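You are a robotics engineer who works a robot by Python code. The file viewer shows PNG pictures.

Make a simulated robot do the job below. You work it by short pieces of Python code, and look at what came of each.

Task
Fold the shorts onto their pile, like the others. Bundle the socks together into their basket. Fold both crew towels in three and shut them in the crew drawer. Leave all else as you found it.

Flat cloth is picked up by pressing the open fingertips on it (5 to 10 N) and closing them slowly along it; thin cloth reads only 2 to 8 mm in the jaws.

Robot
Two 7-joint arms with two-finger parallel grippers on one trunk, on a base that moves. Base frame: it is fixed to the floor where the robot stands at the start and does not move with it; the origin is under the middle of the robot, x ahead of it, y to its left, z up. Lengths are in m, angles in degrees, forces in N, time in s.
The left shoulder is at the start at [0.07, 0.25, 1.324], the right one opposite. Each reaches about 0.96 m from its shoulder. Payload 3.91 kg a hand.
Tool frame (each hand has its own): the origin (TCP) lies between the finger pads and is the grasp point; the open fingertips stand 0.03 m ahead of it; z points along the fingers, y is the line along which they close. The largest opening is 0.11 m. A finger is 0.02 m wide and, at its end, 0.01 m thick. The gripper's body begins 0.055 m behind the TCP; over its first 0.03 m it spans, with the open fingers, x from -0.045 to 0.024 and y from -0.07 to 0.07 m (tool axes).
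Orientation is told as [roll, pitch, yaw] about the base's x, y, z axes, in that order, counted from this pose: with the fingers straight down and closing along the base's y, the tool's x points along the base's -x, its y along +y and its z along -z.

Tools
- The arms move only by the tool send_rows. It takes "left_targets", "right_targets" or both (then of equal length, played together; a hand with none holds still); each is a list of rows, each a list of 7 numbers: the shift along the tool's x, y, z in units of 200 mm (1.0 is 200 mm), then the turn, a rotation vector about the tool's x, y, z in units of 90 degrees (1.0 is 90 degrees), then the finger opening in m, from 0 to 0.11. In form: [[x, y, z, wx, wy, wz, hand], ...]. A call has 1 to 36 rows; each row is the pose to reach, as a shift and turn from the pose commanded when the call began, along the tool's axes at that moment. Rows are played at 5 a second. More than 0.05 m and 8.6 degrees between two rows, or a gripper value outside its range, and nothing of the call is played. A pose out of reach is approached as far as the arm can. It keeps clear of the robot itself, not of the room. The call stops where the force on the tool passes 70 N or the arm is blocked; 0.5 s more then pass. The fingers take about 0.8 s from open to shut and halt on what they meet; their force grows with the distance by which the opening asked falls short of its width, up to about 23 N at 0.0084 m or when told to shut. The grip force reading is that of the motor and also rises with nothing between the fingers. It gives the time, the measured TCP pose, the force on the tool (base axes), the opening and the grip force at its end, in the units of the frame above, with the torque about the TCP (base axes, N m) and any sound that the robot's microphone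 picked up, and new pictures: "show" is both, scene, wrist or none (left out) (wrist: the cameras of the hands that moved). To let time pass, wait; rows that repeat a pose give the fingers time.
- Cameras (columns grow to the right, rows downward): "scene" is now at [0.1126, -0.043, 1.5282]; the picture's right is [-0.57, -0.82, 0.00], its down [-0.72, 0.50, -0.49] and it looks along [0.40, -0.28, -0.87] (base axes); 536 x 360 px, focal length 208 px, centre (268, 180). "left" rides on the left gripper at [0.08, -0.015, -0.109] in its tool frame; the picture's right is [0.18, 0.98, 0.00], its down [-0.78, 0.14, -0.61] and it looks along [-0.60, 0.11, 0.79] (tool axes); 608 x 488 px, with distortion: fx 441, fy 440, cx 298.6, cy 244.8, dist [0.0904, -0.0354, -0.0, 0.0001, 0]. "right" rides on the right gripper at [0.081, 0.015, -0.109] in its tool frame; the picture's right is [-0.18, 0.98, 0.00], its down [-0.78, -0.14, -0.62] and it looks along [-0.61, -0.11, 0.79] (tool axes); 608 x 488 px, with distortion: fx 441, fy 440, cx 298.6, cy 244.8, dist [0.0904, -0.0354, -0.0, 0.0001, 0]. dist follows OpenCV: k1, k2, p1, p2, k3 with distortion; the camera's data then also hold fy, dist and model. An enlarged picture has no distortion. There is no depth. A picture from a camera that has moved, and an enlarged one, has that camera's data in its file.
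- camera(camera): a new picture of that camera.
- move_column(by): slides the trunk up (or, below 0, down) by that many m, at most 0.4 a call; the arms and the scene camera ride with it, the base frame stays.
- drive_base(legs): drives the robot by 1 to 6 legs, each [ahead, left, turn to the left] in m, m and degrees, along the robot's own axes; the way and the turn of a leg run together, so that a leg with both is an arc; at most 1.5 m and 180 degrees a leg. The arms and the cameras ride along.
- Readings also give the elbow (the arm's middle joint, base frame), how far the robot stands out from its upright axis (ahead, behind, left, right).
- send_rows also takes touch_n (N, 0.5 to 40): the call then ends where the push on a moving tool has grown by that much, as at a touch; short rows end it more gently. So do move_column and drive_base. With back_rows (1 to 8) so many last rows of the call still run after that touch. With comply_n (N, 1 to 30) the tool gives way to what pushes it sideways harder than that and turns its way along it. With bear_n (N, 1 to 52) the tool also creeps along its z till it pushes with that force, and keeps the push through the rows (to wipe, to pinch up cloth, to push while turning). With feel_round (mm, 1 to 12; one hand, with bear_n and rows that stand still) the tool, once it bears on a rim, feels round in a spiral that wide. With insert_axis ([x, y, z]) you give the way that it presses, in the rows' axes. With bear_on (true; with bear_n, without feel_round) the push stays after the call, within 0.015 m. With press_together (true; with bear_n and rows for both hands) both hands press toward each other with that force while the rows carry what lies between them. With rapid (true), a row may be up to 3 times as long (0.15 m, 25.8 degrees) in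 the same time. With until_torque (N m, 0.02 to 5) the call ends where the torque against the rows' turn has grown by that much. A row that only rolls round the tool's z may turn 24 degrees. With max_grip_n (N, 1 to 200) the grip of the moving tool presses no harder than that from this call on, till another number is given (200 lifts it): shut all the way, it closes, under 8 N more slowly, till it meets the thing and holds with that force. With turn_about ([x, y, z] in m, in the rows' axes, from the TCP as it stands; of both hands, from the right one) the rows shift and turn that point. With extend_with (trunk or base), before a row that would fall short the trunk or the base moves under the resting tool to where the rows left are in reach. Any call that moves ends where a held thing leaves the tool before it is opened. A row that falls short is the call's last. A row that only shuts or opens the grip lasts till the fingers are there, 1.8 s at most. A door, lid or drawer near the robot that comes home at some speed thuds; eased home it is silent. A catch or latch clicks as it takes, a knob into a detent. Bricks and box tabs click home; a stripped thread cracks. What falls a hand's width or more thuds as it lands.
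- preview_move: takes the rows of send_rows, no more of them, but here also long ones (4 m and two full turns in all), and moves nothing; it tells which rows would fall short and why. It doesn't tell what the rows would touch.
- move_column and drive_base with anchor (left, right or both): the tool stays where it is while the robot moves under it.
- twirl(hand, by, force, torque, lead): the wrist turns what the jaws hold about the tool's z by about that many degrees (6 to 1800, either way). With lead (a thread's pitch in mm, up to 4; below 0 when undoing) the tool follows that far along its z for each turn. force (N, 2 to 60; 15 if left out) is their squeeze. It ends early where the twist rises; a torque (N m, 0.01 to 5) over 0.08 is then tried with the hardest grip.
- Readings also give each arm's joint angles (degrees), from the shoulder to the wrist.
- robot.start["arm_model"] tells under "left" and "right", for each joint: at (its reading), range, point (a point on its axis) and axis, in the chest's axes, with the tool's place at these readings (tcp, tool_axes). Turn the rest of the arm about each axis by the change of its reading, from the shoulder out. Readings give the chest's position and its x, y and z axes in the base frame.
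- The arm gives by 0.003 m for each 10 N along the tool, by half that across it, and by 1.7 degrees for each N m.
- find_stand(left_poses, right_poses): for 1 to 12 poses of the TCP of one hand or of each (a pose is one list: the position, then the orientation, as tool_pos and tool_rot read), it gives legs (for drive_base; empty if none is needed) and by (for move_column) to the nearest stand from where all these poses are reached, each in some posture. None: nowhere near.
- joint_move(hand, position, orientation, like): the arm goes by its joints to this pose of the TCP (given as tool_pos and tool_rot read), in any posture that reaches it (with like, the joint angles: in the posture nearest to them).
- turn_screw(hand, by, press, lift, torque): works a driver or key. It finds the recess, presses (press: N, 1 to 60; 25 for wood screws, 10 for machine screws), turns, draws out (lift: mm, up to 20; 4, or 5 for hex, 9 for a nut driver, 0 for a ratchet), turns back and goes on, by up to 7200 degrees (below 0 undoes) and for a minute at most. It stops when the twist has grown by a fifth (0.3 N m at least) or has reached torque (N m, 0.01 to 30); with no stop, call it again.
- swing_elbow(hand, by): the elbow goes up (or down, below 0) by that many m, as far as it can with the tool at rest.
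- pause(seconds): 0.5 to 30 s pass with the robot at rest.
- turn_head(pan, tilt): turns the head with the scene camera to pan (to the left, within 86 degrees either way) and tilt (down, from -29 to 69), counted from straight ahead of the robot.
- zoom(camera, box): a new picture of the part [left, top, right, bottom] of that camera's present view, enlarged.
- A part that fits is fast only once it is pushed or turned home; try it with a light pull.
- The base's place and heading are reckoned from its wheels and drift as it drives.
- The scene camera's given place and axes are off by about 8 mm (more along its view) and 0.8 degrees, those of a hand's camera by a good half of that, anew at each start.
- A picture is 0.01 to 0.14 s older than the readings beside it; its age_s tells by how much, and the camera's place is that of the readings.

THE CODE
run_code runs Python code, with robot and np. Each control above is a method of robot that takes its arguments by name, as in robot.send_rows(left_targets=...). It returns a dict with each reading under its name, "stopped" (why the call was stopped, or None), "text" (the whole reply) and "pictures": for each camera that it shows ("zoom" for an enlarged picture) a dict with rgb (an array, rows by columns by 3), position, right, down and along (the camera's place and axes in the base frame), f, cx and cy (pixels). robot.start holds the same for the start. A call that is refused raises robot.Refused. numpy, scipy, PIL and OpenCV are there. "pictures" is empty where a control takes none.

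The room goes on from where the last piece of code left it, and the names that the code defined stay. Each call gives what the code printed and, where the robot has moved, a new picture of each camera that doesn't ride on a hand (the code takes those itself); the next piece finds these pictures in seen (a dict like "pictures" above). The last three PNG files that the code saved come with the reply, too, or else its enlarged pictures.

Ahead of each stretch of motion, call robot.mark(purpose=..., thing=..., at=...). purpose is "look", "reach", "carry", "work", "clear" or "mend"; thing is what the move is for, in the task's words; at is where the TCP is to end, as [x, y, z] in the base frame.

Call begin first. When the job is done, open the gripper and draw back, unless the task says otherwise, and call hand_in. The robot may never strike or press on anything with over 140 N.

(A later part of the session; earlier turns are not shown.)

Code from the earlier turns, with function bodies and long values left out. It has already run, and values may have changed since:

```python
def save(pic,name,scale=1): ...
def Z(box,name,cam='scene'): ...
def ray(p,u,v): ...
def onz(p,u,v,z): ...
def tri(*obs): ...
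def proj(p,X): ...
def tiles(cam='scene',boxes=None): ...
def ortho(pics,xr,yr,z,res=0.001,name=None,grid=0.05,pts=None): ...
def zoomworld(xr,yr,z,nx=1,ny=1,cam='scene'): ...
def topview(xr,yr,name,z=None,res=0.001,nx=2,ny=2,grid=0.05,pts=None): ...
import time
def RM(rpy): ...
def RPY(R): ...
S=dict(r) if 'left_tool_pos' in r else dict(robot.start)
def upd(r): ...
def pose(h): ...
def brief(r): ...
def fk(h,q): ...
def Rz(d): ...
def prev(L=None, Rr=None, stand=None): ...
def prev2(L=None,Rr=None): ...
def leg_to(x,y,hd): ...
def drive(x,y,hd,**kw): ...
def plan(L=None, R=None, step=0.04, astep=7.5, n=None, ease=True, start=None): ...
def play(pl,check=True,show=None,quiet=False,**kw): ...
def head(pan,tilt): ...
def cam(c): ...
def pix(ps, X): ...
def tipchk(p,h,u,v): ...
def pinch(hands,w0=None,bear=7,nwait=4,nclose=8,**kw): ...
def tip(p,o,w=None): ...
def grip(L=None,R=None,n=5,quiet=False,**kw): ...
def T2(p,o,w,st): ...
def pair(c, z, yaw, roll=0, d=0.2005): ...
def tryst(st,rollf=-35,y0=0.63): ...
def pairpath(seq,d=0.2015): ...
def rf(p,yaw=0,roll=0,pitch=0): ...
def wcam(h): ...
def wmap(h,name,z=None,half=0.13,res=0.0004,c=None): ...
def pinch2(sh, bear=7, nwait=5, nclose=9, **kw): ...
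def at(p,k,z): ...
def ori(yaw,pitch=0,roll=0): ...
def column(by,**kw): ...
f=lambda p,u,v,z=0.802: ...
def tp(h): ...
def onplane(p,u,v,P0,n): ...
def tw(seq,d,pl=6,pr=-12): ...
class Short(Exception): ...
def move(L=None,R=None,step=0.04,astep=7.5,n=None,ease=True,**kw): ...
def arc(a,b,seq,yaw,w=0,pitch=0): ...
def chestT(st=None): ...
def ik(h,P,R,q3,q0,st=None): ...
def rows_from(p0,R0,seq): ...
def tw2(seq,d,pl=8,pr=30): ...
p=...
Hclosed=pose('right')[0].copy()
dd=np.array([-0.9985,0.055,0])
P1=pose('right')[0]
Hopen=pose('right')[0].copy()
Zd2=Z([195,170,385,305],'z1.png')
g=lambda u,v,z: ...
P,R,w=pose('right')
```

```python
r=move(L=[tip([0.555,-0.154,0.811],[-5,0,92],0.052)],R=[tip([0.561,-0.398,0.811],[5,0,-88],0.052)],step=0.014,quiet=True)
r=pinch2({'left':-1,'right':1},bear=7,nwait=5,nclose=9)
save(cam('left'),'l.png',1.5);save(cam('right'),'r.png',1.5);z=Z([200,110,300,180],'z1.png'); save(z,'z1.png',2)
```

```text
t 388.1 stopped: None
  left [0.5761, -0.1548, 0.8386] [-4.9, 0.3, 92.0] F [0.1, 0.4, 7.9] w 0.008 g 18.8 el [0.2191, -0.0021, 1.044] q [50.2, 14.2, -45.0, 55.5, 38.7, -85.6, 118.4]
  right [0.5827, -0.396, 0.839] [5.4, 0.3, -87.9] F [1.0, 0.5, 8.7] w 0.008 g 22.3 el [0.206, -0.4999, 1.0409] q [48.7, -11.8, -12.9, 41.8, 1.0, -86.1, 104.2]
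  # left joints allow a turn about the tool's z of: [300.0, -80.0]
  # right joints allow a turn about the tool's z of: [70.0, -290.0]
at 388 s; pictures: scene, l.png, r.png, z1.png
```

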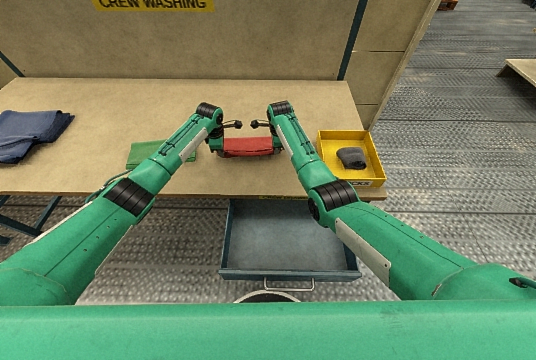

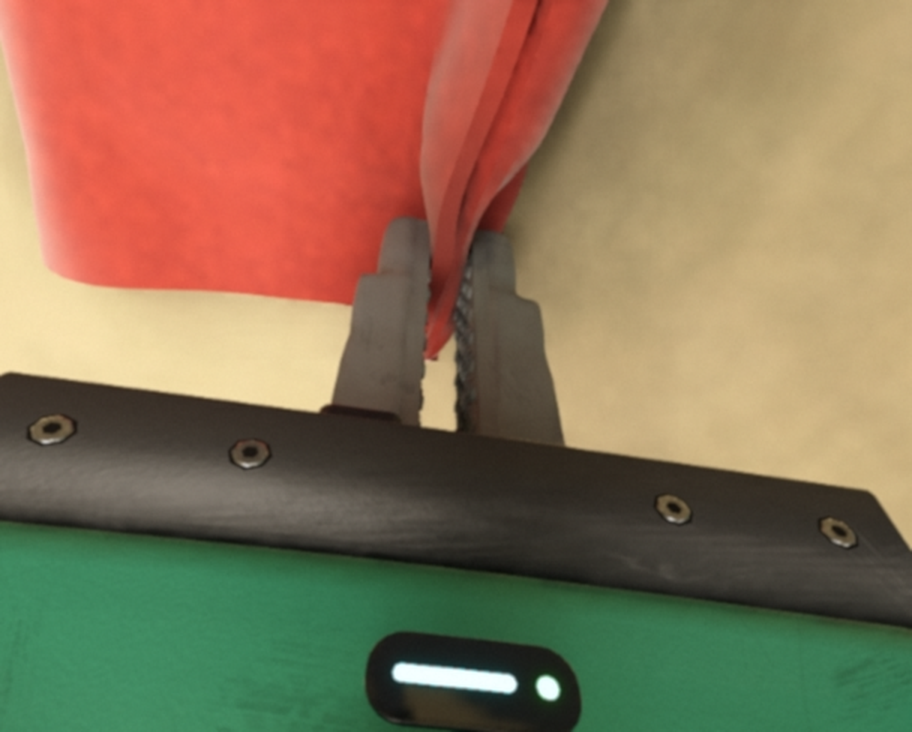

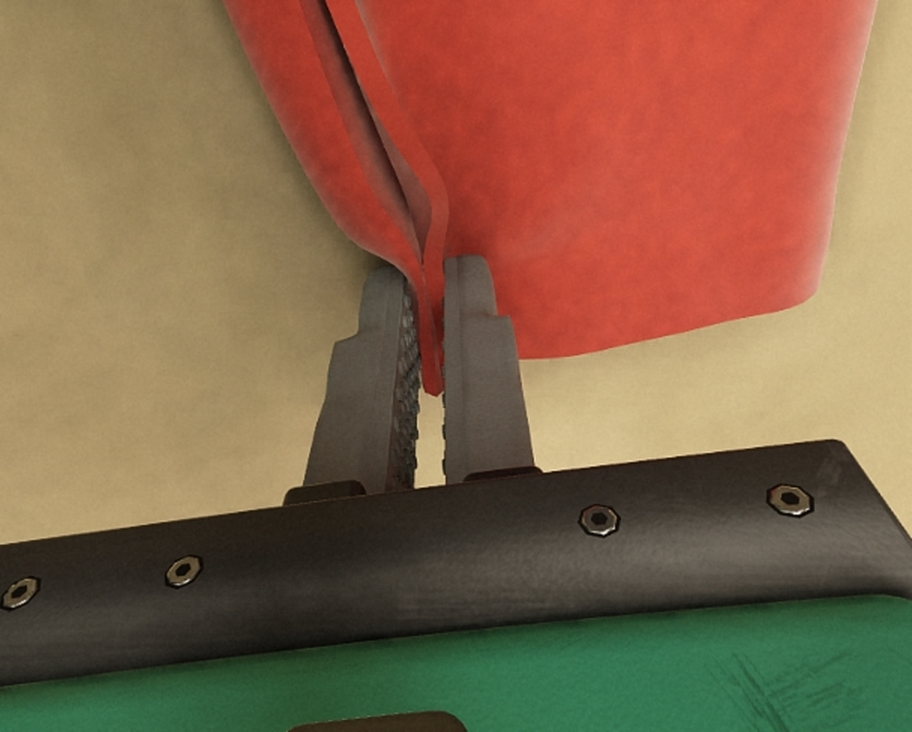

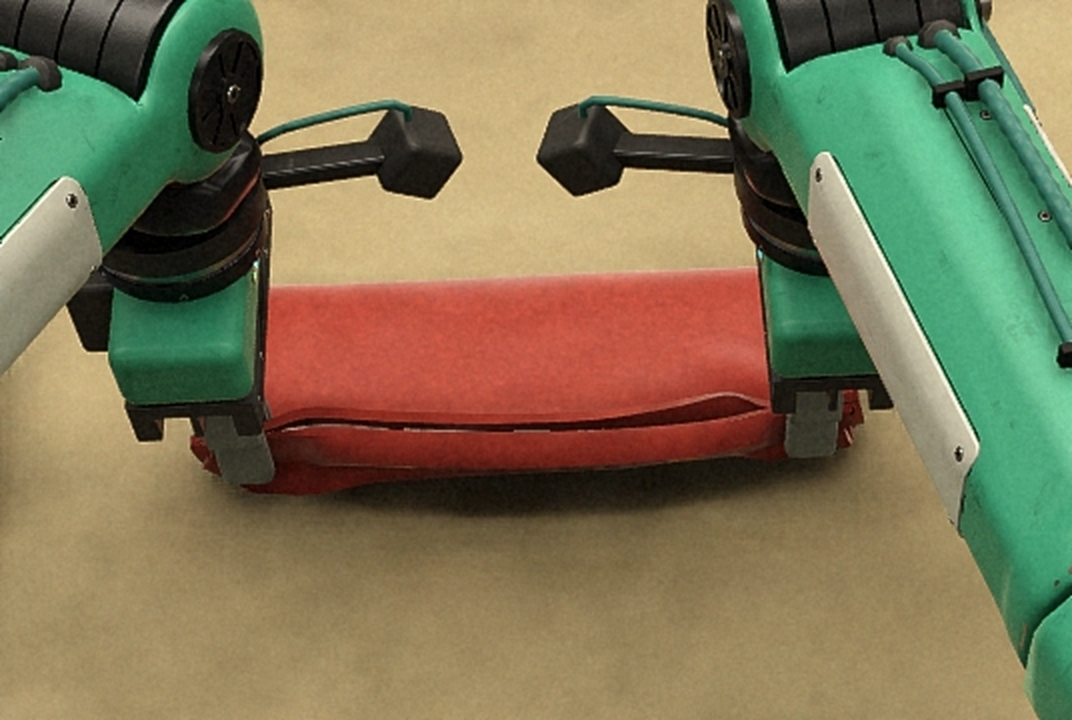

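```python
def tw3(seq,d):
    L=[];Rr=[]
    for x,y,z,yw,ro,w in seq:
        v=Rz(yw)@np.array([0,d/2,0]); C=np.array([x,y,z])
        L.append(tip(C+v,[-ro,0,90+yw],w)); Rr.append(tip(C-v,[ro,0,-90+yw],w))
    return L,Rr
D=np.linalg.norm(tp('left')-tp('right'))-0.001; print(D)
L,Rr=tw3([(0.56,-0.28,0.90,1.5,8,0),(0.33,-0.42,0.90,-2.8,16,0),(0.33,-0.422,0.78,-2.8,18,0),(0.235,-0.418,0.685,-2.8,18,0)],D)
print(prev2([(*x,None) for x in L],[(*x,None) for x in Rr]))
robot.mark(purpose='carry',thing='crew towel (red)',at=[0.23,-0.30,0.715])
L,Rr=tw3([(0.572,-0.276,0.87,1.5,7,0),(0.53,-0.29,0.935,1,10,0),(0.41,-0.37,0.94,-1.5,14,0),(0.335,-0.42,0.905,-2.8,17,0),(0.33,-0.422,0.84,-2.8,18,0)],D)
r=move(L=L,R=Rr,step=0.022)
time.sleep(1)
save(cam('left'),'l.png');save(cam('right'),'r.png');z=Z([205,150,385,290],'z1.png'); save(z,'z1.png',2)
```

```text
0.23997102055476466
every row is in reach
t 393.9 stopped: None
  left [0.3262, -0.3018, 0.8642] [-17.9, -0.2, 87.3] F [0.1, 0.1, 0.1] w 0.0077 g 17.8 el [0.11, 0.0249, 0.9541] q [29.7, 18.3, -58.7, 108.9, 19.8, -98.5, 150.1]
  right [0.3144, -0.5431, 0.8665] [17.3, -0.3, -92.5] F [0.3, 1.1, -0.1] w 0.0073 g 21.2 el [-0.033, -0.733, 0.92] q [8.5, 23.6, -26.4, 118.5, 16.2, -99.2, 124.9]
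  # left joints allow a turn about the tool's z of: [360.0, -60.0]
  # right joints allow a turn about the tool's z of: [80.0, -360.0]
at 394 s; pictures: scene, l.png, r.png, z1.png
```

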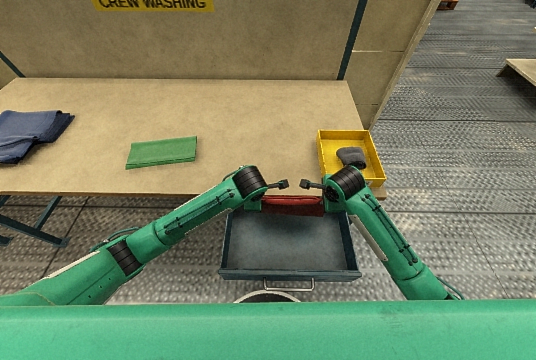

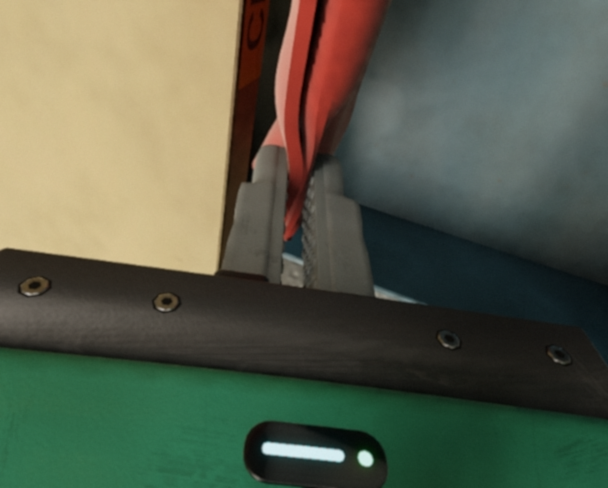

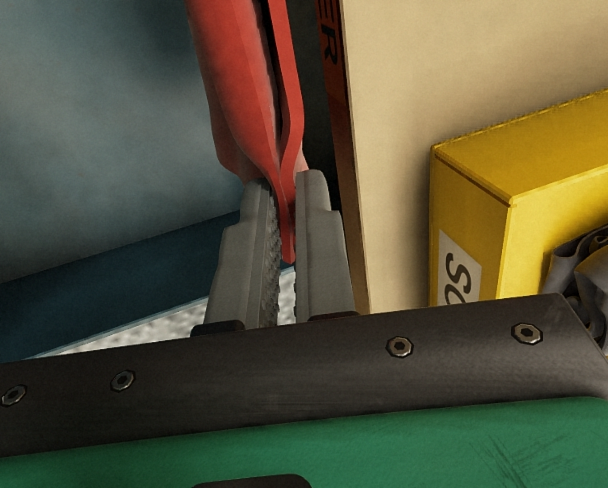

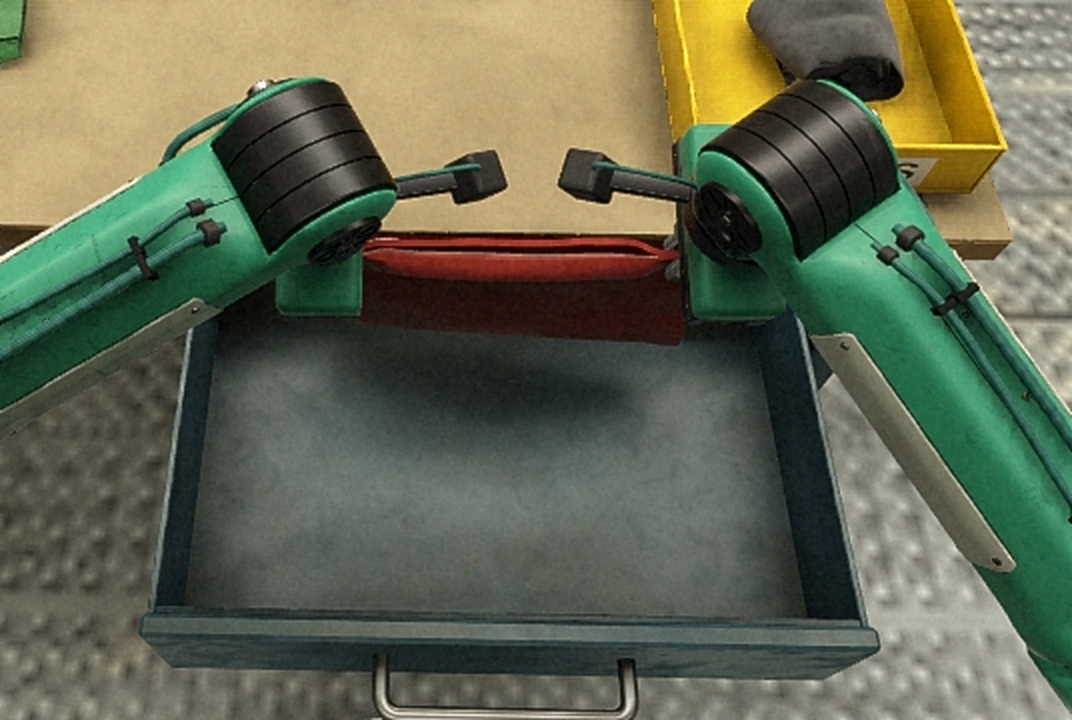

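```python
L,Rr=tw3([(0.333,-0.422,0.79,-2.8,18,0),(0.312,-0.421,0.762,-2.8,18,0),(0.272,-0.419,0.728,-2.8,18,0),(0.24,-0.4175,0.70,-2.8,18,0)],D)
r=move(L=L,R=Rr,step=0.014)
La_=wcam('left');Ra_=wcam('right');save(La_,'l.png');save(Ra_,'r.png');z=Z([205,170,385,300],'z1.png'); save(z,'z1.png',2)
```

```text
t 397.4 stopped: None
  left [0.2372, -0.2971, 0.7284] [-18.0, -0.2, 87.3] F [0.4, 0.4, 0.0] w 0.0077 g 18.1 el [0.0141, 0.038, 0.916] q [14.4, 20.1, -63.5, 103.7, 5.7, -83.8, 153.0]
  right [0.2254, -0.5362, 0.7276] [18.5, 0.3, -92.9] F [0.2, 1.0, 0.3] w 0.0073 g 21.4 el [-0.143, -0.7421, 0.9189] q [-8.5, 25.4, -30.8, 112.5, 5.3, -76.7, 129.2]
  # left joints allow a turn about the tool's z of: [360.0, -60.0]
  # right joints allow a turn about the tool's z of: [80.0, -360.0]
at 397 s; pictures: scene, l.png, r.png, z1.png
```

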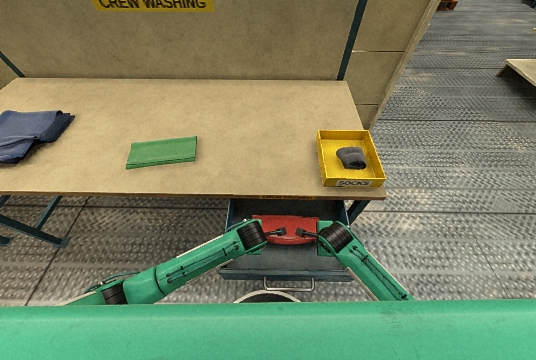

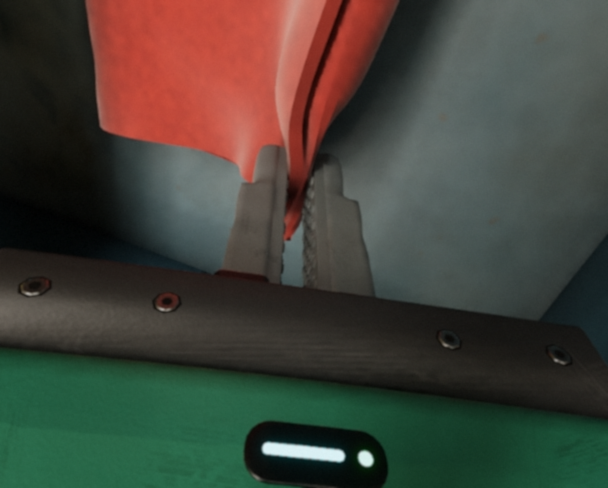

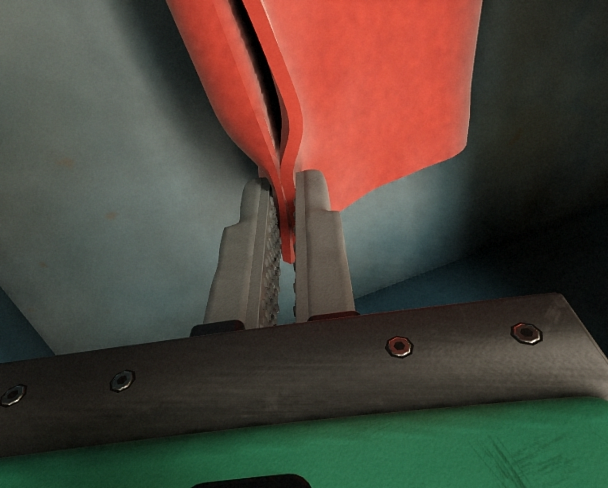

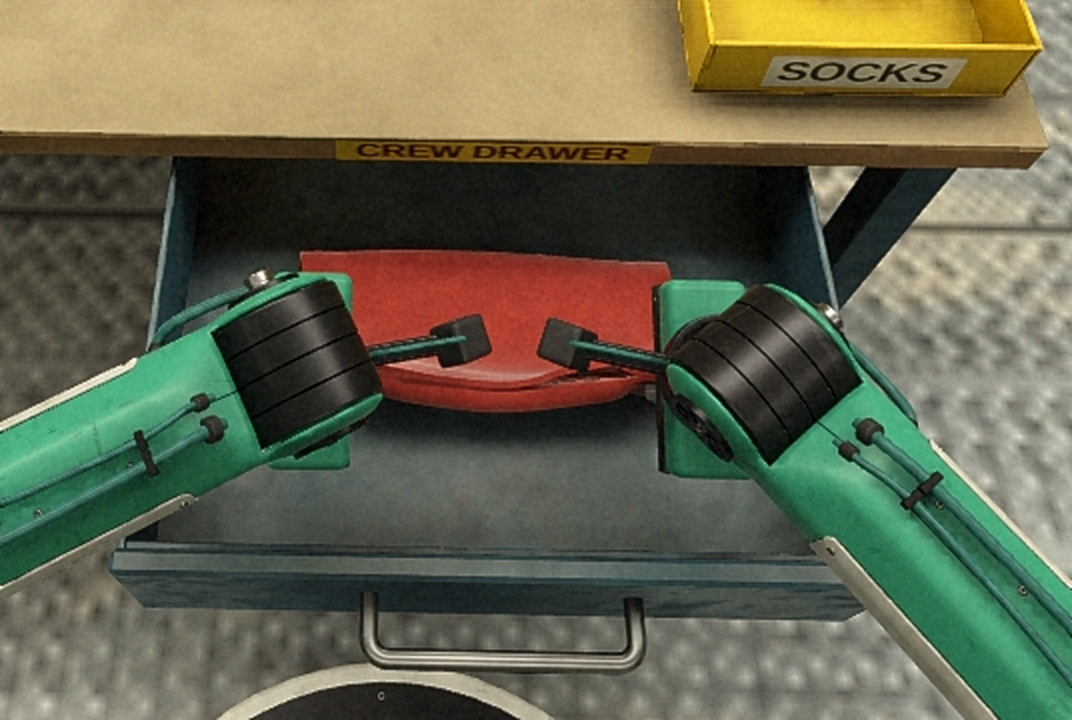

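```python
import inspect
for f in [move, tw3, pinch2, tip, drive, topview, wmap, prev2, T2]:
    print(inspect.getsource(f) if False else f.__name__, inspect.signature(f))
brief()
print(D)
p=robot.camera(camera='scene')
save(p['pictures']['scene'],'s.png',2)
save(robot.camera(camera='left')['pictures']['left'],'l.png',1)
save(robot.camera(camera='right')['pictures']['right'],'r.png',1)
```

```text
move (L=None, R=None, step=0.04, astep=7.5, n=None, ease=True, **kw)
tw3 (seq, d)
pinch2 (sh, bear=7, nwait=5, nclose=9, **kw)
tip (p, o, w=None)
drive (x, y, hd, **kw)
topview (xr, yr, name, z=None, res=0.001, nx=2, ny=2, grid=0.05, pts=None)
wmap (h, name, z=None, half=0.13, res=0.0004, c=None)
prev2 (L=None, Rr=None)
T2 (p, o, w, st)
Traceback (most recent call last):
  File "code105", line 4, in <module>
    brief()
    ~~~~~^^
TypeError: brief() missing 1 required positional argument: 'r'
at 397 s; pictures: none, as the robot has not moved
```

```python
print(D, pose('left'), pose('right'), tp('left'), tp('right'))
p=robot.camera(camera='scene')
save(p['pictures']['scene'],'s.png',2)
save(robot.camera(camera='left')['pictures']['left'],'l.png',1)
save(robot.camera(camera='right')['pictures']['right'],'r.png',1)
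```

```text
0.23997102055476466 (array([ 0.2372, -0.2971,  0.7284]), array([[-0.04710616, -0.94994991,  0.30883033],
       [-0.99888379,  0.04587837, -0.01124057],
       [-0.00349065, -0.30901511, -0.95105072]]), 0.0077) (array([ 0.2254, -0.5362,  0.7276]), array([[ 0.05059225,  0.94702514,  0.31714952],
       [ 0.99870567, -0.04963775, -0.01109435],
       [ 0.00523596,  0.31730031, -0.94831066]]), 0.0073) [ 0.24646491 -0.29743722  0.69986848] [ 0.23491449 -0.53653283  0.69915068]
at 397 s; pictures: s.png, l.png, r.png
```

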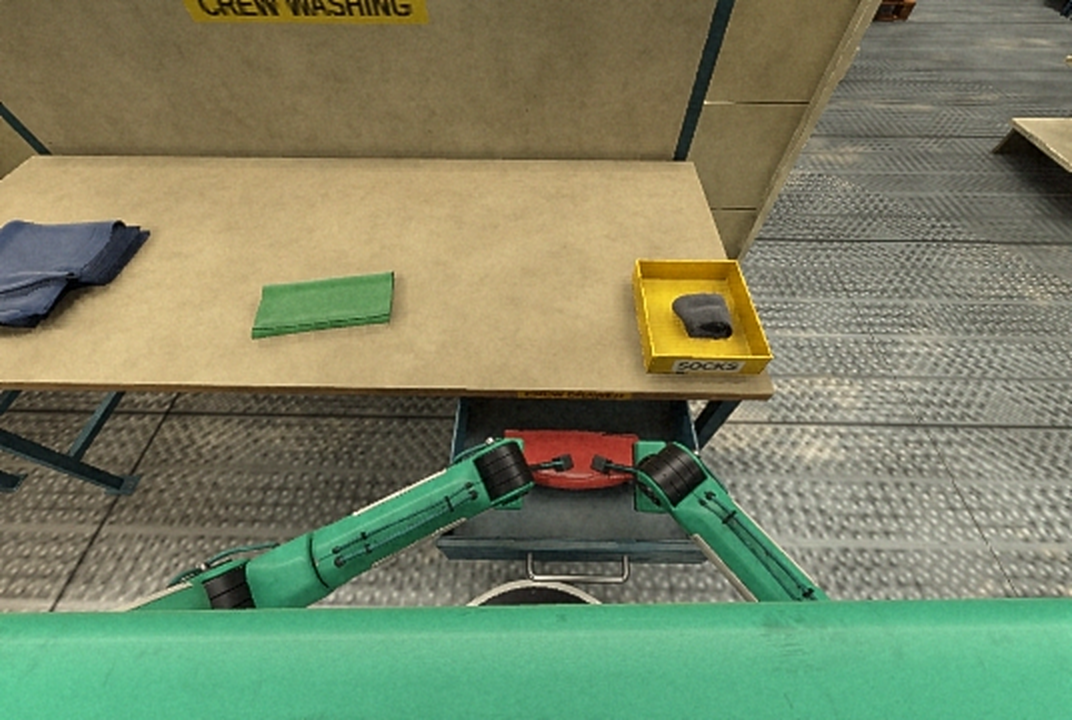

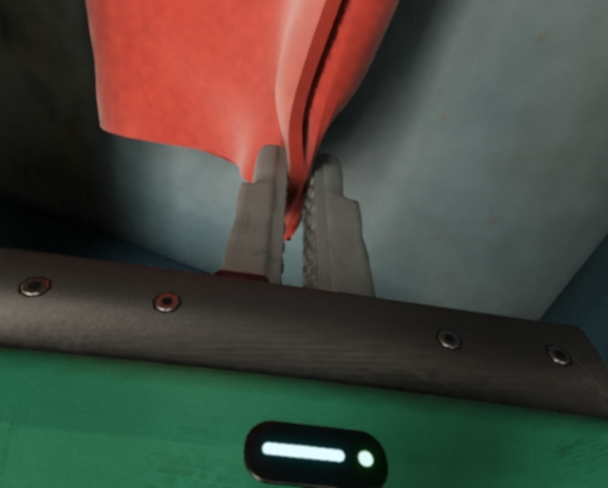

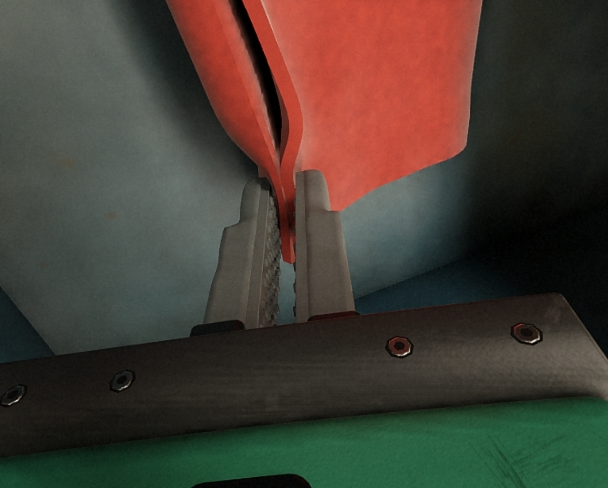

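```python
robot.mark(purpose='carry',thing='red crew towel',at=[0.224,-0.417,0.712])
L,Rr=tw3([(0.232,-0.417,0.684,-2.8,18,0.0)],D)
print(L,Rr)
r=move(L=L,R=Rr,touch_n=4)
print(tp('left'),tp('right'))
save(robot.camera(camera='left')['pictures']['left'],'l.png',1)
save(robot.camera(camera='right')['pictures']['right'],'r.png',1)
```

```text
[(array([ 0.22860182, -0.29670487,  0.7125317 ]), array([[-4.88497698e-02, -9.49921085e-01,  3.08648071e-01],
       [-9.98806137e-01,  4.64588919e-02, -1.50954090e-02],
       [-2.77555756e-17, -3.09016994e-01, -9.51056516e-01]]), 0.0)] [(array([ 0.21687929, -0.5363894 ,  0.7125317 ]), array([[ 4.88497698e-02,  9.49921085e-01,  3.08648071e-01],
       [ 9.98806137e-01, -4.64588919e-02, -1.50954090e-02],
       [ 2.77555756e-17,  3.09016994e-01, -9.51056516e-01]]), 0.0)]
t 398.6 stopped: None
  left [0.2283, -0.2968, 0.7125] [-18.0, -0.2, 87.2] F [0.3, -0.1, 0.2] w 0.0077 g 17.5 el [0.0049, 0.038, 0.9131] q [13.1, 20.1, -64.0, 102.3, 4.3, -81.8, 153.4]
  right [0.2164, -0.5356, 0.7129] [18.1, -0.2, -92.7] F [0.1, 1.2, 0.2] w 0.0073 g 21.4 el [-0.1501, -0.7391, 0.919] q [-9.6, 25.0, -31.2, 111.1, 4.1, -75.1, 129.3]
  # left joints allow a turn about the tool's z of: [360.0, -60.0]
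  # right joints allow a turn about the tool's z of: [80.0, -360.0]
[ 0.23756431 -0.29715339  0.68396848] [ 0.22570526 -0.53613847  0.6843847 ]
at 399 s; pictures: scene, l.png, r.png
```

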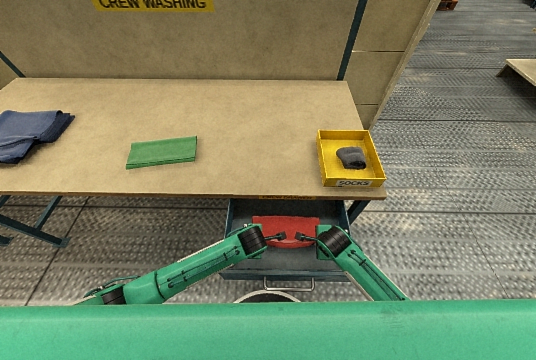

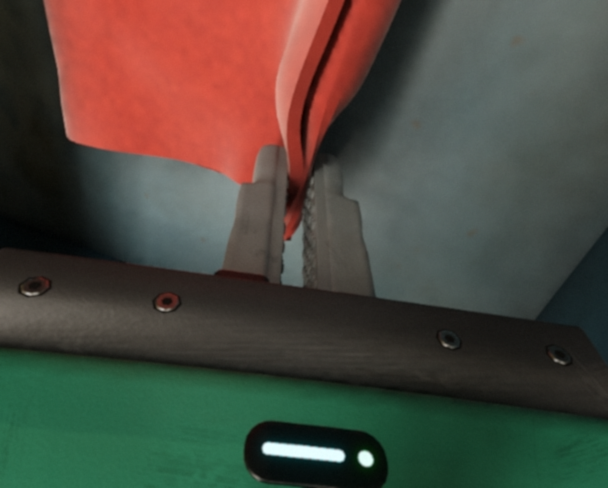

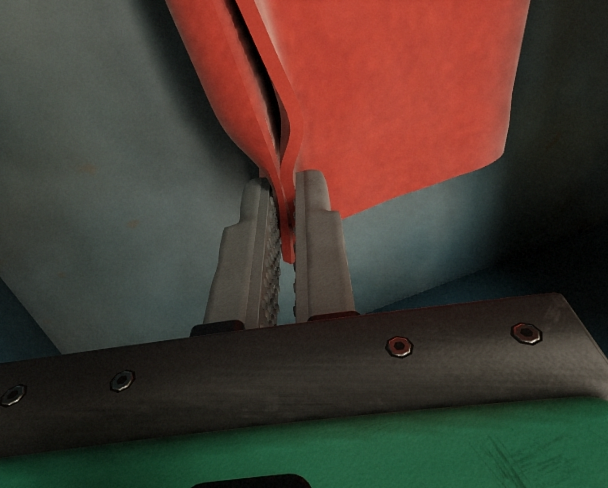

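```python
robot.mark(purpose='clear',thing='red crew towel',at=[0.222,-0.417,0.716])
L,Rr=tw3([(0.230,-0.417,0.688,-2.8,18,0.085)],D)
r=move(L=L,R=Rr,n=7,touch_n=6)
print(tp('left'),tp('right'))
save(robot.camera(camera='left')['pictures']['left'],'l.png',1)
save(robot.camera(camera='right')['pictures']['right'],'r.png',1)
```

```text
t 405.6 stopped: None
  left [0.2267, -0.2966, 0.7165] [-18.0, 0.0, 87.3] F [0.2, 0.2, 0.2] w 0.0851 g 0.1 el [0.004, 0.039, 0.9129] q [12.8, 20.2, -63.7, 103.1, 4.2, -82.2, 153.4]
  right [0.2155, -0.537, 0.7167] [17.5, -0.1, -93.1] F [0.0, 0.8, 0.0] w 0.0847 g 0.1 el [-0.1499, -0.7399, 0.9189] q [-9.7, 25.1, -30.8, 111.7, 4.7, -76.1, 129.2]
  # left joints allow a turn about the tool's z of: [360.0, -60.0]
  # right joints allow a turn about the tool's z of: [80.0, -360.0]
[ 0.23596022 -0.2970367   0.6879683 ] [ 0.22450527 -0.53753772  0.68808854]
at 406 s; pictures: scene, l.png, r.png
```

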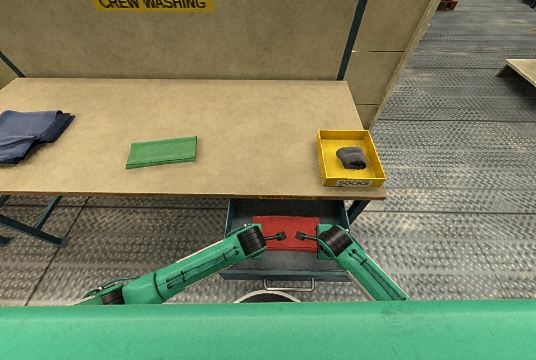

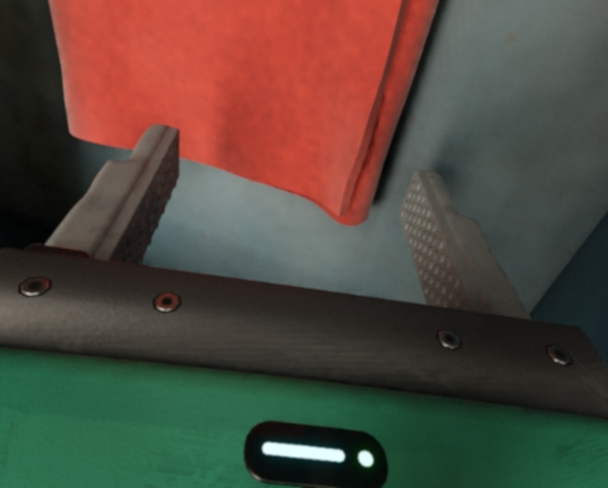

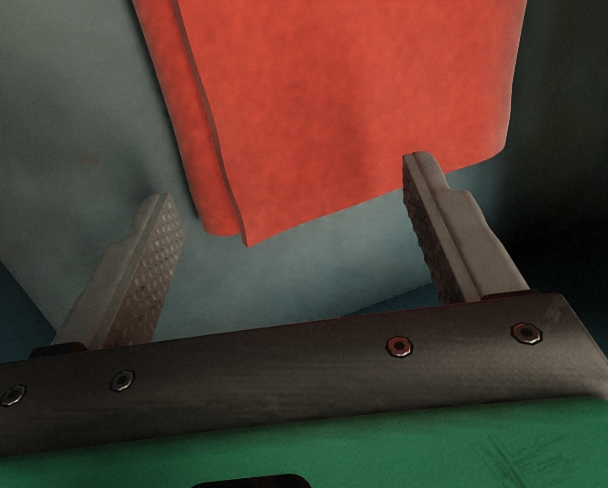

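```python
topview((0.42,0.78),(-0.10,0.32),'g.png',z=0.81,res=0.0006)
print(S.get('base_pos'),S.keys())
```

```text
None dict_keys(['stopped', 'text', 'time', 'left_tool_pos', 'left_tool_rot', 'left_ft_force', 'left_wrist_torque', 'left_gripper_width', 'left_grip_force', 'left_joint angles', 'left_elbow', 'right_tool_pos', 'right_tool_rot', 'right_ft_force', 'right_wrist_torque', 'right_gripper_width', 'right_grip_force', 'right_joint angles', 'right_elbow', 'trunk travel left (down, up)', 'robot x, y, heading', 'stands out', 'chest position', 'chest axes', 'head pan, tilt', 'pictures', "left joints allow a turn about the tool's z of", "right joints allow a turn about the tool's z of", 'stopped in row 4 (left hand)', 'left_mean force', 'right_mean force', 'stopped in row 5 (right hand)'])
at 406 s; pictures: g.png
```

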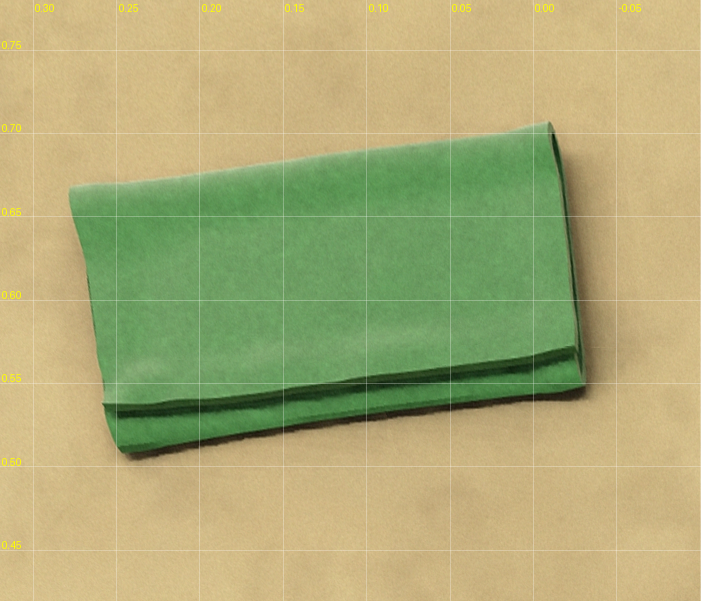

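```python
print(S['robot x, y, heading'],S['chest position'])
th=7.5
u=np.array([np.cos(np.radians(th)),np.sin(np.radians(th)),0]); v=np.array([-u[1],u[0],0])
A=np.array([0.508,0.250,0])+[-0.005,-0.012,0]; B=np.array([0.547,-0.030,0])+[-0.005,-0.012,0]
gl=A-0.02*v+0.021*u; gr=B+0.02*v+0.021*u; gl[2]=gr[2]=0.811
print(gl,gr,np.linalg.norm(gl-gr))
oL=[-5,0,90+th]; oR=[5,0,-90+th]
st=(-0.167,0.10,-1.2)
try:
    a=tip(gl,oL,0.056); b=tip(gr,oR,0.056)
    print(a,b)
    print(T2(a[0],oL,0.056,st))
    print(prev2([T2(a[0]+[0,0,0.12],oL,0.056,st),T2(a[0],oL,0.056,st)],[T2(b[0]+[0,0,0.12],oR,0.056,st),T2(b[0],oR,0.056,st)]))
except Exception as e: print('err',e)
```

```text
[-0.1669, -0.328, -1.2] [-0.1647, -0.3292, 1.2832]
[0.52643087 0.22091215 0.811     ] [ 0.56020982 -0.01943005  0.811     ] 0.24270433326477728
(array([0.52383856, 0.22057087, 0.84088584]), array([[ 1.30526192e-01, -9.87672114e-01,  8.64101133e-02],
       [-9.91444861e-01, -1.30029501e-01,  1.13761072e-02],
       [ 6.93889390e-18, -8.71557427e-02, -9.96194698e-01]]), 0.056) (array([ 0.55761751, -0.01977134,  0.84088584]), array([[-1.30526192e-01,  9.87672114e-01,  8.64101133e-02],
       [ 9.91444861e-01,  1.30029501e-01,  1.13761072e-02],
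       [-6.93889390e-18,  8.71557427e-02, -9.96194698e-01]]), 0.056)
(array([0.52124626, 0.22022959, 0.87077168]), array([[ 1.30526192e-01, -9.87672114e-01,  8.64101133e-02],
       [-9.91444861e-01, -1.30029501e-01,  1.13761072e-02],
       [ 6.93889390e-18, -8.71557427e-02, -9.96194698e-01]]), 0.056, (-0.167, 0.1, -1.2))
err tuple index out of range
at 406 s; pictures: none, as the robot has not moved
```

```python
import traceback
try:
    print(prev2([T2(gl+[0,0,0.12],oL,0.056,st),T2(gl,oL,0.056,st)],[T2(gr+[0,0,0.12],oR,0.056,st),T2(gr,oR,0.056,st)]))
except Exception: traceback.print_exc()
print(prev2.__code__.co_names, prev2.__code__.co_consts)
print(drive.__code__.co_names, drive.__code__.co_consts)
```

```text
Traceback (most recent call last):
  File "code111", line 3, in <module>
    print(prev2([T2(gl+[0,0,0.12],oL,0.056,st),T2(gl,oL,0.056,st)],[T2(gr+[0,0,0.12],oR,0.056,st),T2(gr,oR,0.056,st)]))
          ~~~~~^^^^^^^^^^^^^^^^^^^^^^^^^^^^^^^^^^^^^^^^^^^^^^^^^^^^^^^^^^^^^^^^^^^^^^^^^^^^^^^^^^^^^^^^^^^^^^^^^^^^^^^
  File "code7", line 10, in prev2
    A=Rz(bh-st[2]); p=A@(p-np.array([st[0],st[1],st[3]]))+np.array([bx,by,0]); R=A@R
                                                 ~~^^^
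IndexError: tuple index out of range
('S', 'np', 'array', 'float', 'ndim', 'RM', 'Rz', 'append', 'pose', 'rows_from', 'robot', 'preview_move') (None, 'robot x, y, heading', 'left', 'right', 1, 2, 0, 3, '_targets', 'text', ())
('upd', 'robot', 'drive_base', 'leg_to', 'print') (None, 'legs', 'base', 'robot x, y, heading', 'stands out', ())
at 406 s; pictures: none, as the robot has not moved
```

```python
st=(-0.167,0.10,-1.2,0.0)
print(prev2([T2(gl+[0,0,0.12],oL,0.056,st),T2(gl,oL,0.056,st)],[T2(gr+[0,0,0.12],oR,0.056,st),T2(gr,oR,0.056,st)]))
print(S['stands out'])
```

```text
every row is in reach
[0.45, 0.29, 0.45, 0.49]
at 406 s; pictures: scene
```

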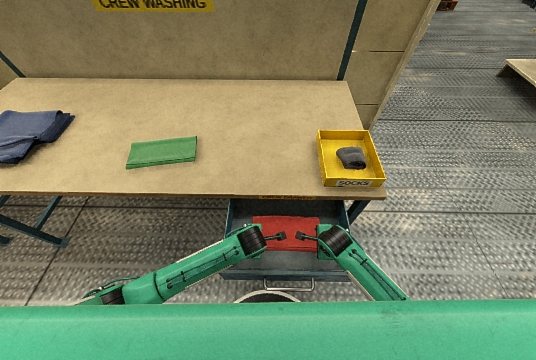

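```python
DG=float(np.linalg.norm(gl-gr)); c=(gl+gr)/2
robot.mark(purpose='clear',thing='red crew towel',at=[0.54,-0.327,0.95])
L1,R1=tw3([(0.236,-0.417,0.80,-2.8,16,0.085),(0.32,-0.395,0.895,1,12,0.07)],D)
L2,R2=tw3([(c[0]-0.01,c[1]-0.428,0.92,th,5,0.056)],DG)
r=move(L=L1+L2,R=R1+R2)
topview((0.05,0.42),(-0.68,-0.15),'d.png',z=0.672,res=0.0007)
```

```text
t 408.9 stopped: None
  left [0.515, -0.2067, 0.9496] [-5.0, 0.4, 97.1] F [-0.4, 0.7, 0.0] w 0.0567 g 0.1 el [0.2061, -0.003, 1.0281] q [46.9, 13.8, -38.6, 80.1, 34.9, -106.3, 133.6]
  right [0.546, -0.4474, 0.951] [5.0, 0.2, -82.3] F [0.0, 0.0, 0.4] w 0.0567 g 0.1 el [0.2069, -0.6052, 1.031] q [48.3, 4.1, -30.4, 69.6, 24.8, -105.5, 109.2]
  # left joints allow a turn about the tool's z of: [320.0, -70.0]
  # right joints allow a turn about the tool's z of: [80.0, -300.0]
at 409 s; pictures: scene, d.png
```

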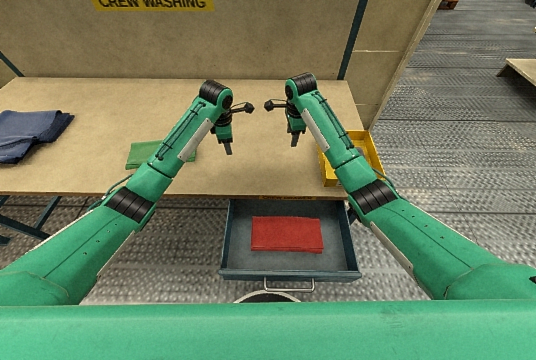

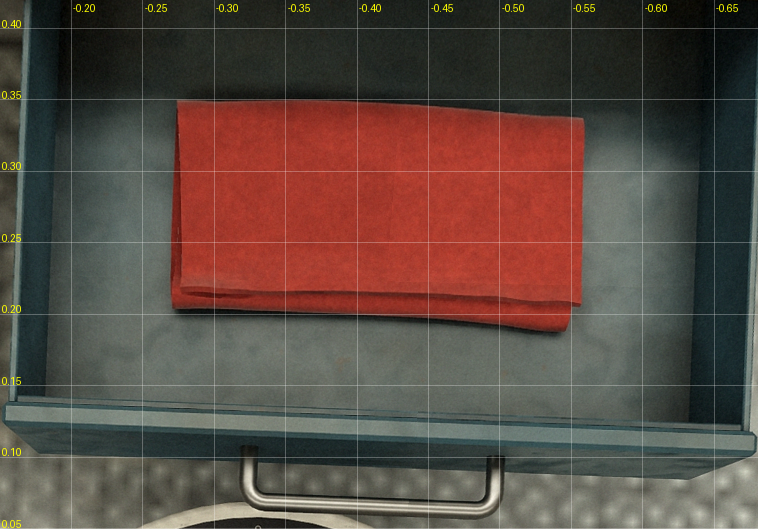

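```python
robot.mark(purpose='reach',thing='green crew towel',at=[0.53,0.10,0.95])
drive(-0.167,0.10,-1.2)
print(tp('left'),tp('right'))
wmap('left','wl.png',z=0.808,half=0.11,c=gl[:2]+[0.03,-0.03])
wmap('right','wr.png',z=0.808,half=0.11,c=gr[:2]+[0.03,0.03])
topview((0.42,0.78),(-0.10,0.32),'g.png',z=0.81,res=0.0006)
```

```text
base [-0.1685, 0.094, -0.7] [0.77, 0.29, 0.42, 0.34]
[0.51567124 0.21844127 0.9196195 ] [ 0.54812636 -0.02172556  0.92121895]
at 412 s; pictures: scene, wl.png, wr.png, g.png
```

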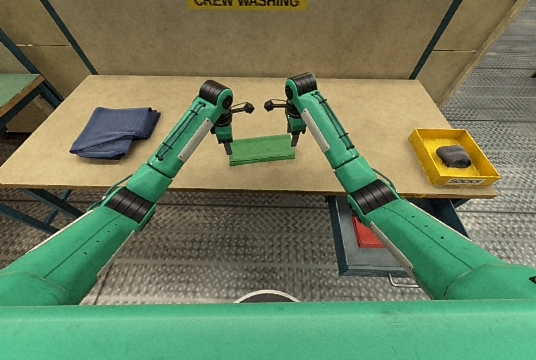

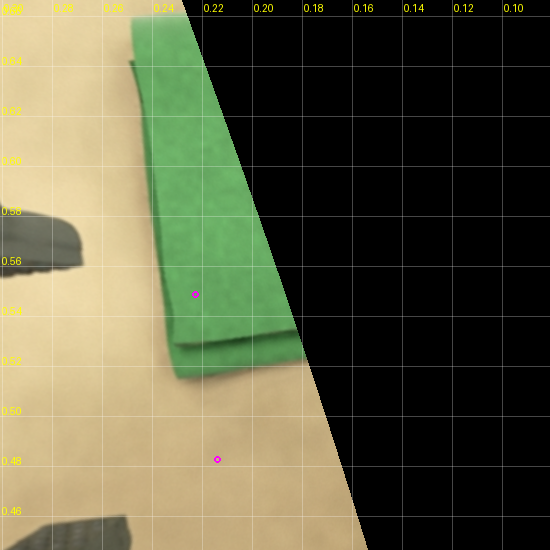

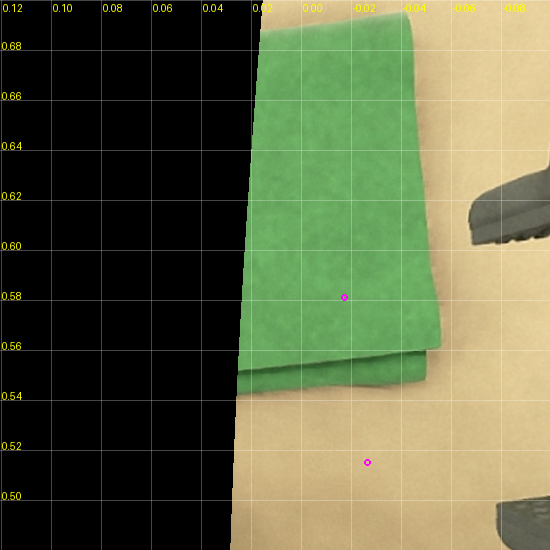

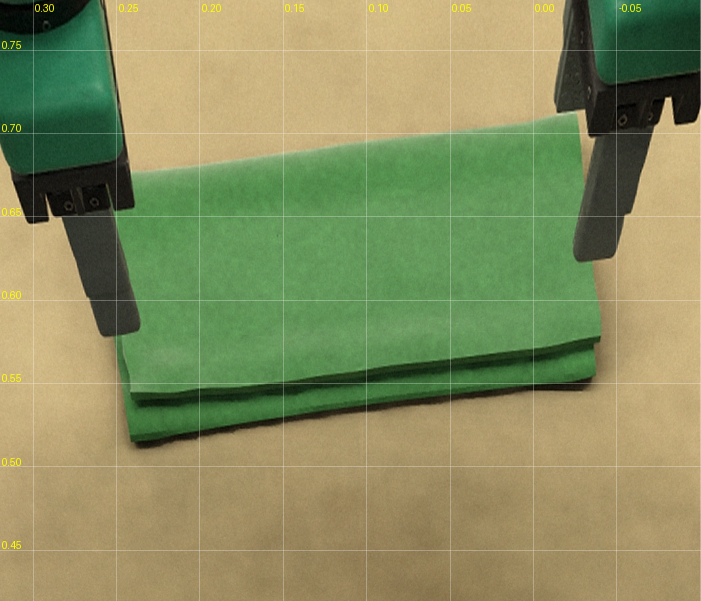

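```python
th=6.8
u=np.array([np.cos(np.radians(th)),np.sin(np.radians(th)),0]); v=np.array([-u[1],u[0],0])
A=np.array([0.515,0.230,0]); B=np.array([0.548,-0.050,0])
gl=A-0.02*v+0.020*u; gr=B+0.02*v+0.020*u; gl[2]=gr[2]=0.811
oL=[-5,0,90+th]; oR=[5,0,-90+th]
print(gl,gr)
robot.mark(purpose='reach',thing='green crew towel',at=list(np.round((gl+gr)/2+[0,0,0.03],3)))
r=move(L=[tip(gl+[0,0,0.03],oL,0.054),tip(gl,oL,0.054)],R=[tip(gr+[0,0,0.03],oR,0.054),tip(gr,oR,0.054)])
save(robot.camera(camera='left')['pictures']['left'],'l.png',1)
save(robot.camera(camera='right')['pictures']['right'],'r.png',1)
```

```text
[0.53722739 0.21250877 0.811     ] [ 0.56549123 -0.02777261  0.811     ]
t 413.3 stopped: None
  left [0.5345, 0.2117, 0.8408] [-4.9, 0.3, 96.9] F [-0.1, -0.1, 0.2] w 0.0539 g 0.0 el [0.194, 0.3971, 1.0132] q [44.5, 10.6, -41.6, 65.0, 31.5, -91.5, 128.7]
  right [0.5627, -0.0287, 0.8406] [4.9, 0.2, -83.0] F [0.1, 0.6, 0.7] w 0.0536 g 0.1 el [0.1978, -0.1669, 1.02] q [46.0, 1.9, -31.0, 54.4, 21.8, -90.0, 105.7]
  # left joints allow a turn about the tool's z of: [310.0, -70.0]
  # right joints allow a turn about the tool's z of: [80.0, -290.0]
at 413 s; pictures: scene, l.png, r.png
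```

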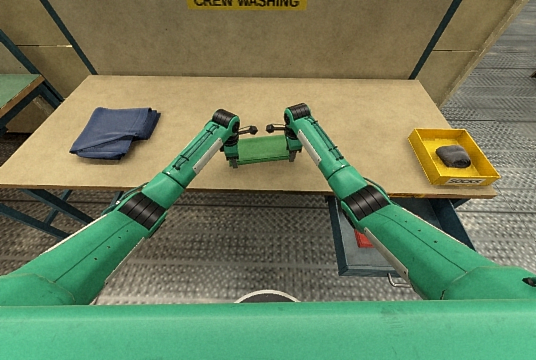

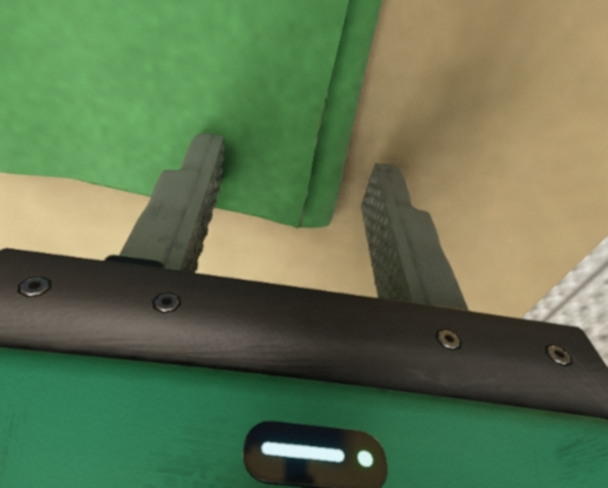

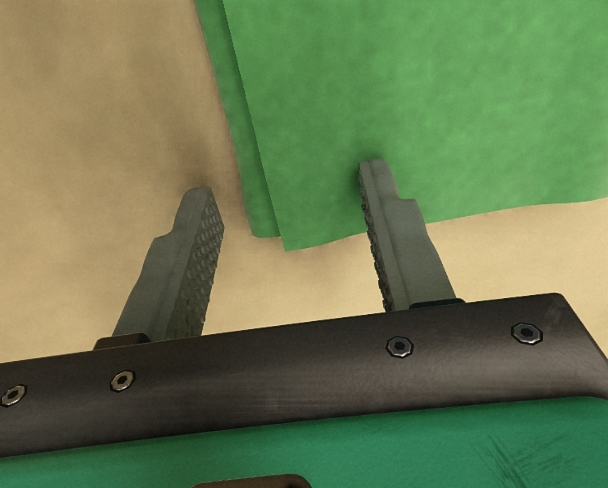

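```python
robot.mark(purpose='work',thing='green crew towel',at=list(np.round((gl+gr)/2+[0.025,0,0.022],3)))
r=pinch2({'left':-1,'right':1},bear=7,nwait=5,nclose=9)
print(tp('left'),tp('right'))
save(robot.camera(camera='left')['pictures']['left'],'l.png',1)
save(robot.camera(camera='right')['pictures']['right'],'r.png',1)
```

```text
t 416.9 stopped: None
  left [0.5589, 0.2132, 0.8378] [-4.9, 0.2, 96.9] F [-1.2, -1.2, 6.2] w 0.008 g 22.6 el [0.2101, 0.3808, 1.028] q [47.6, 8.3, -41.2, 57.0, 31.3, -88.5, 125.7]
  right [0.5869, -0.0247, 0.8366] [5.3, 0.4, -83.2] F [-1.5, 1.6, 7.5] w 0.0095 g 22.6 el [0.2169, -0.1499, 1.0429] q [50.3, -0.6, -30.4, 44.3, 21.7, -85.1, 103.6]
  # left joints allow a turn about the tool's z of: [310.0, -70.0]
  # right joints allow a turn about the tool's z of: [80.0, -290.0]
[0.56145648 0.21340427 0.80790982] [ 0.58962693 -0.02416481  0.80672899]
at 417 s; pictures: scene, l.png, r.png
```

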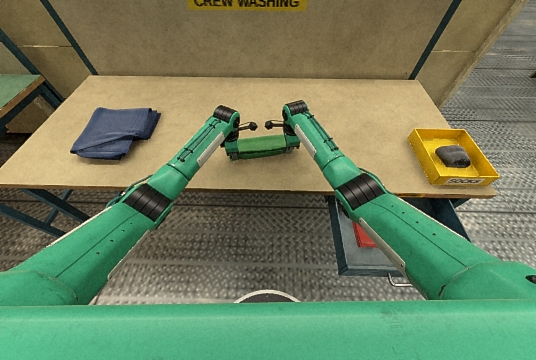

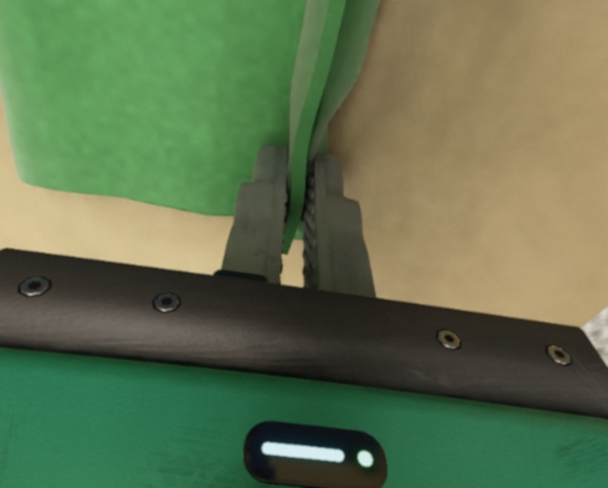

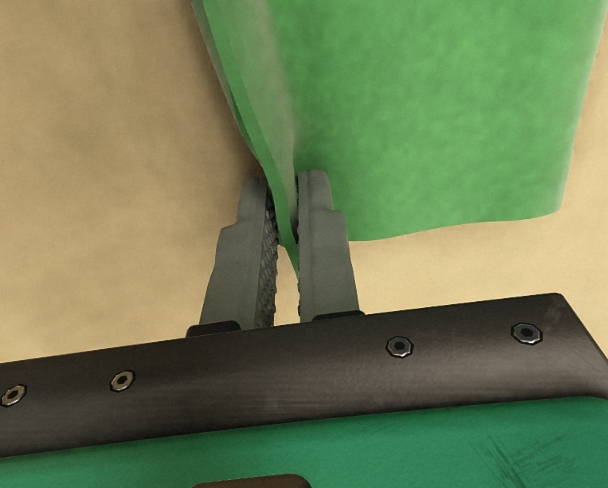

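```python
a,b=tp('left'),tp('right'); D=float(np.linalg.norm((a-b)[:2]))+0.001; c=(a+b)/2; print(D,c)
robot.mark(purpose='carry',thing='green crew towel',at=[0.46,0.02,0.975])
L,Rr=tw3([(c[0]+0.008,c[1]+0.001,0.85,6.8,5,0.0),(c[0]+0.012,c[1],0.915,6,6,0.0),(0.55,0.075,0.948,3,8,0.0),(0.47,0.025,0.95,-2.3,10,0.0)],D)
r=move(L=L,R=Rr,step=0.025)
save(robot.camera(camera='left')['pictures']['left'],'l.png',1)
save(robot.camera(camera='right')['pictures']['right'],'r.png',1)
Z([190,100,350,220],'z.png')
```

```text
0.24023345025520604 [0.57554171 0.09461973 0.80731941]
t 419.9 stopped: None
  left [0.47, 0.1452, 0.9754] [-9.7, 0.0, 87.8] F [-0.1, -1.9, -0.3] w 0.0073 g 21.0 el [0.1999, 0.394, 1.018] q [45.6, 10.3, -42.9, 89.8, 32.3, -108.8, 133.7]
  right [0.461, -0.095, 0.9765] [9.8, -0.3, -92.2] F [0.2, 2.7, -0.1] w 0.008 g 20.0 el [0.1411, -0.237, 0.976] q [35.7, 11.8, -23.5, 96.5, 21.6, -115.2, 118.0]
  # left joints allow a turn about the tool's z of: [330.0, -60.0]
  # right joints allow a turn about the tool's z of: [50.0, -320.0]
at 420 s; pictures: scene, l.png, r.png, z.png
```

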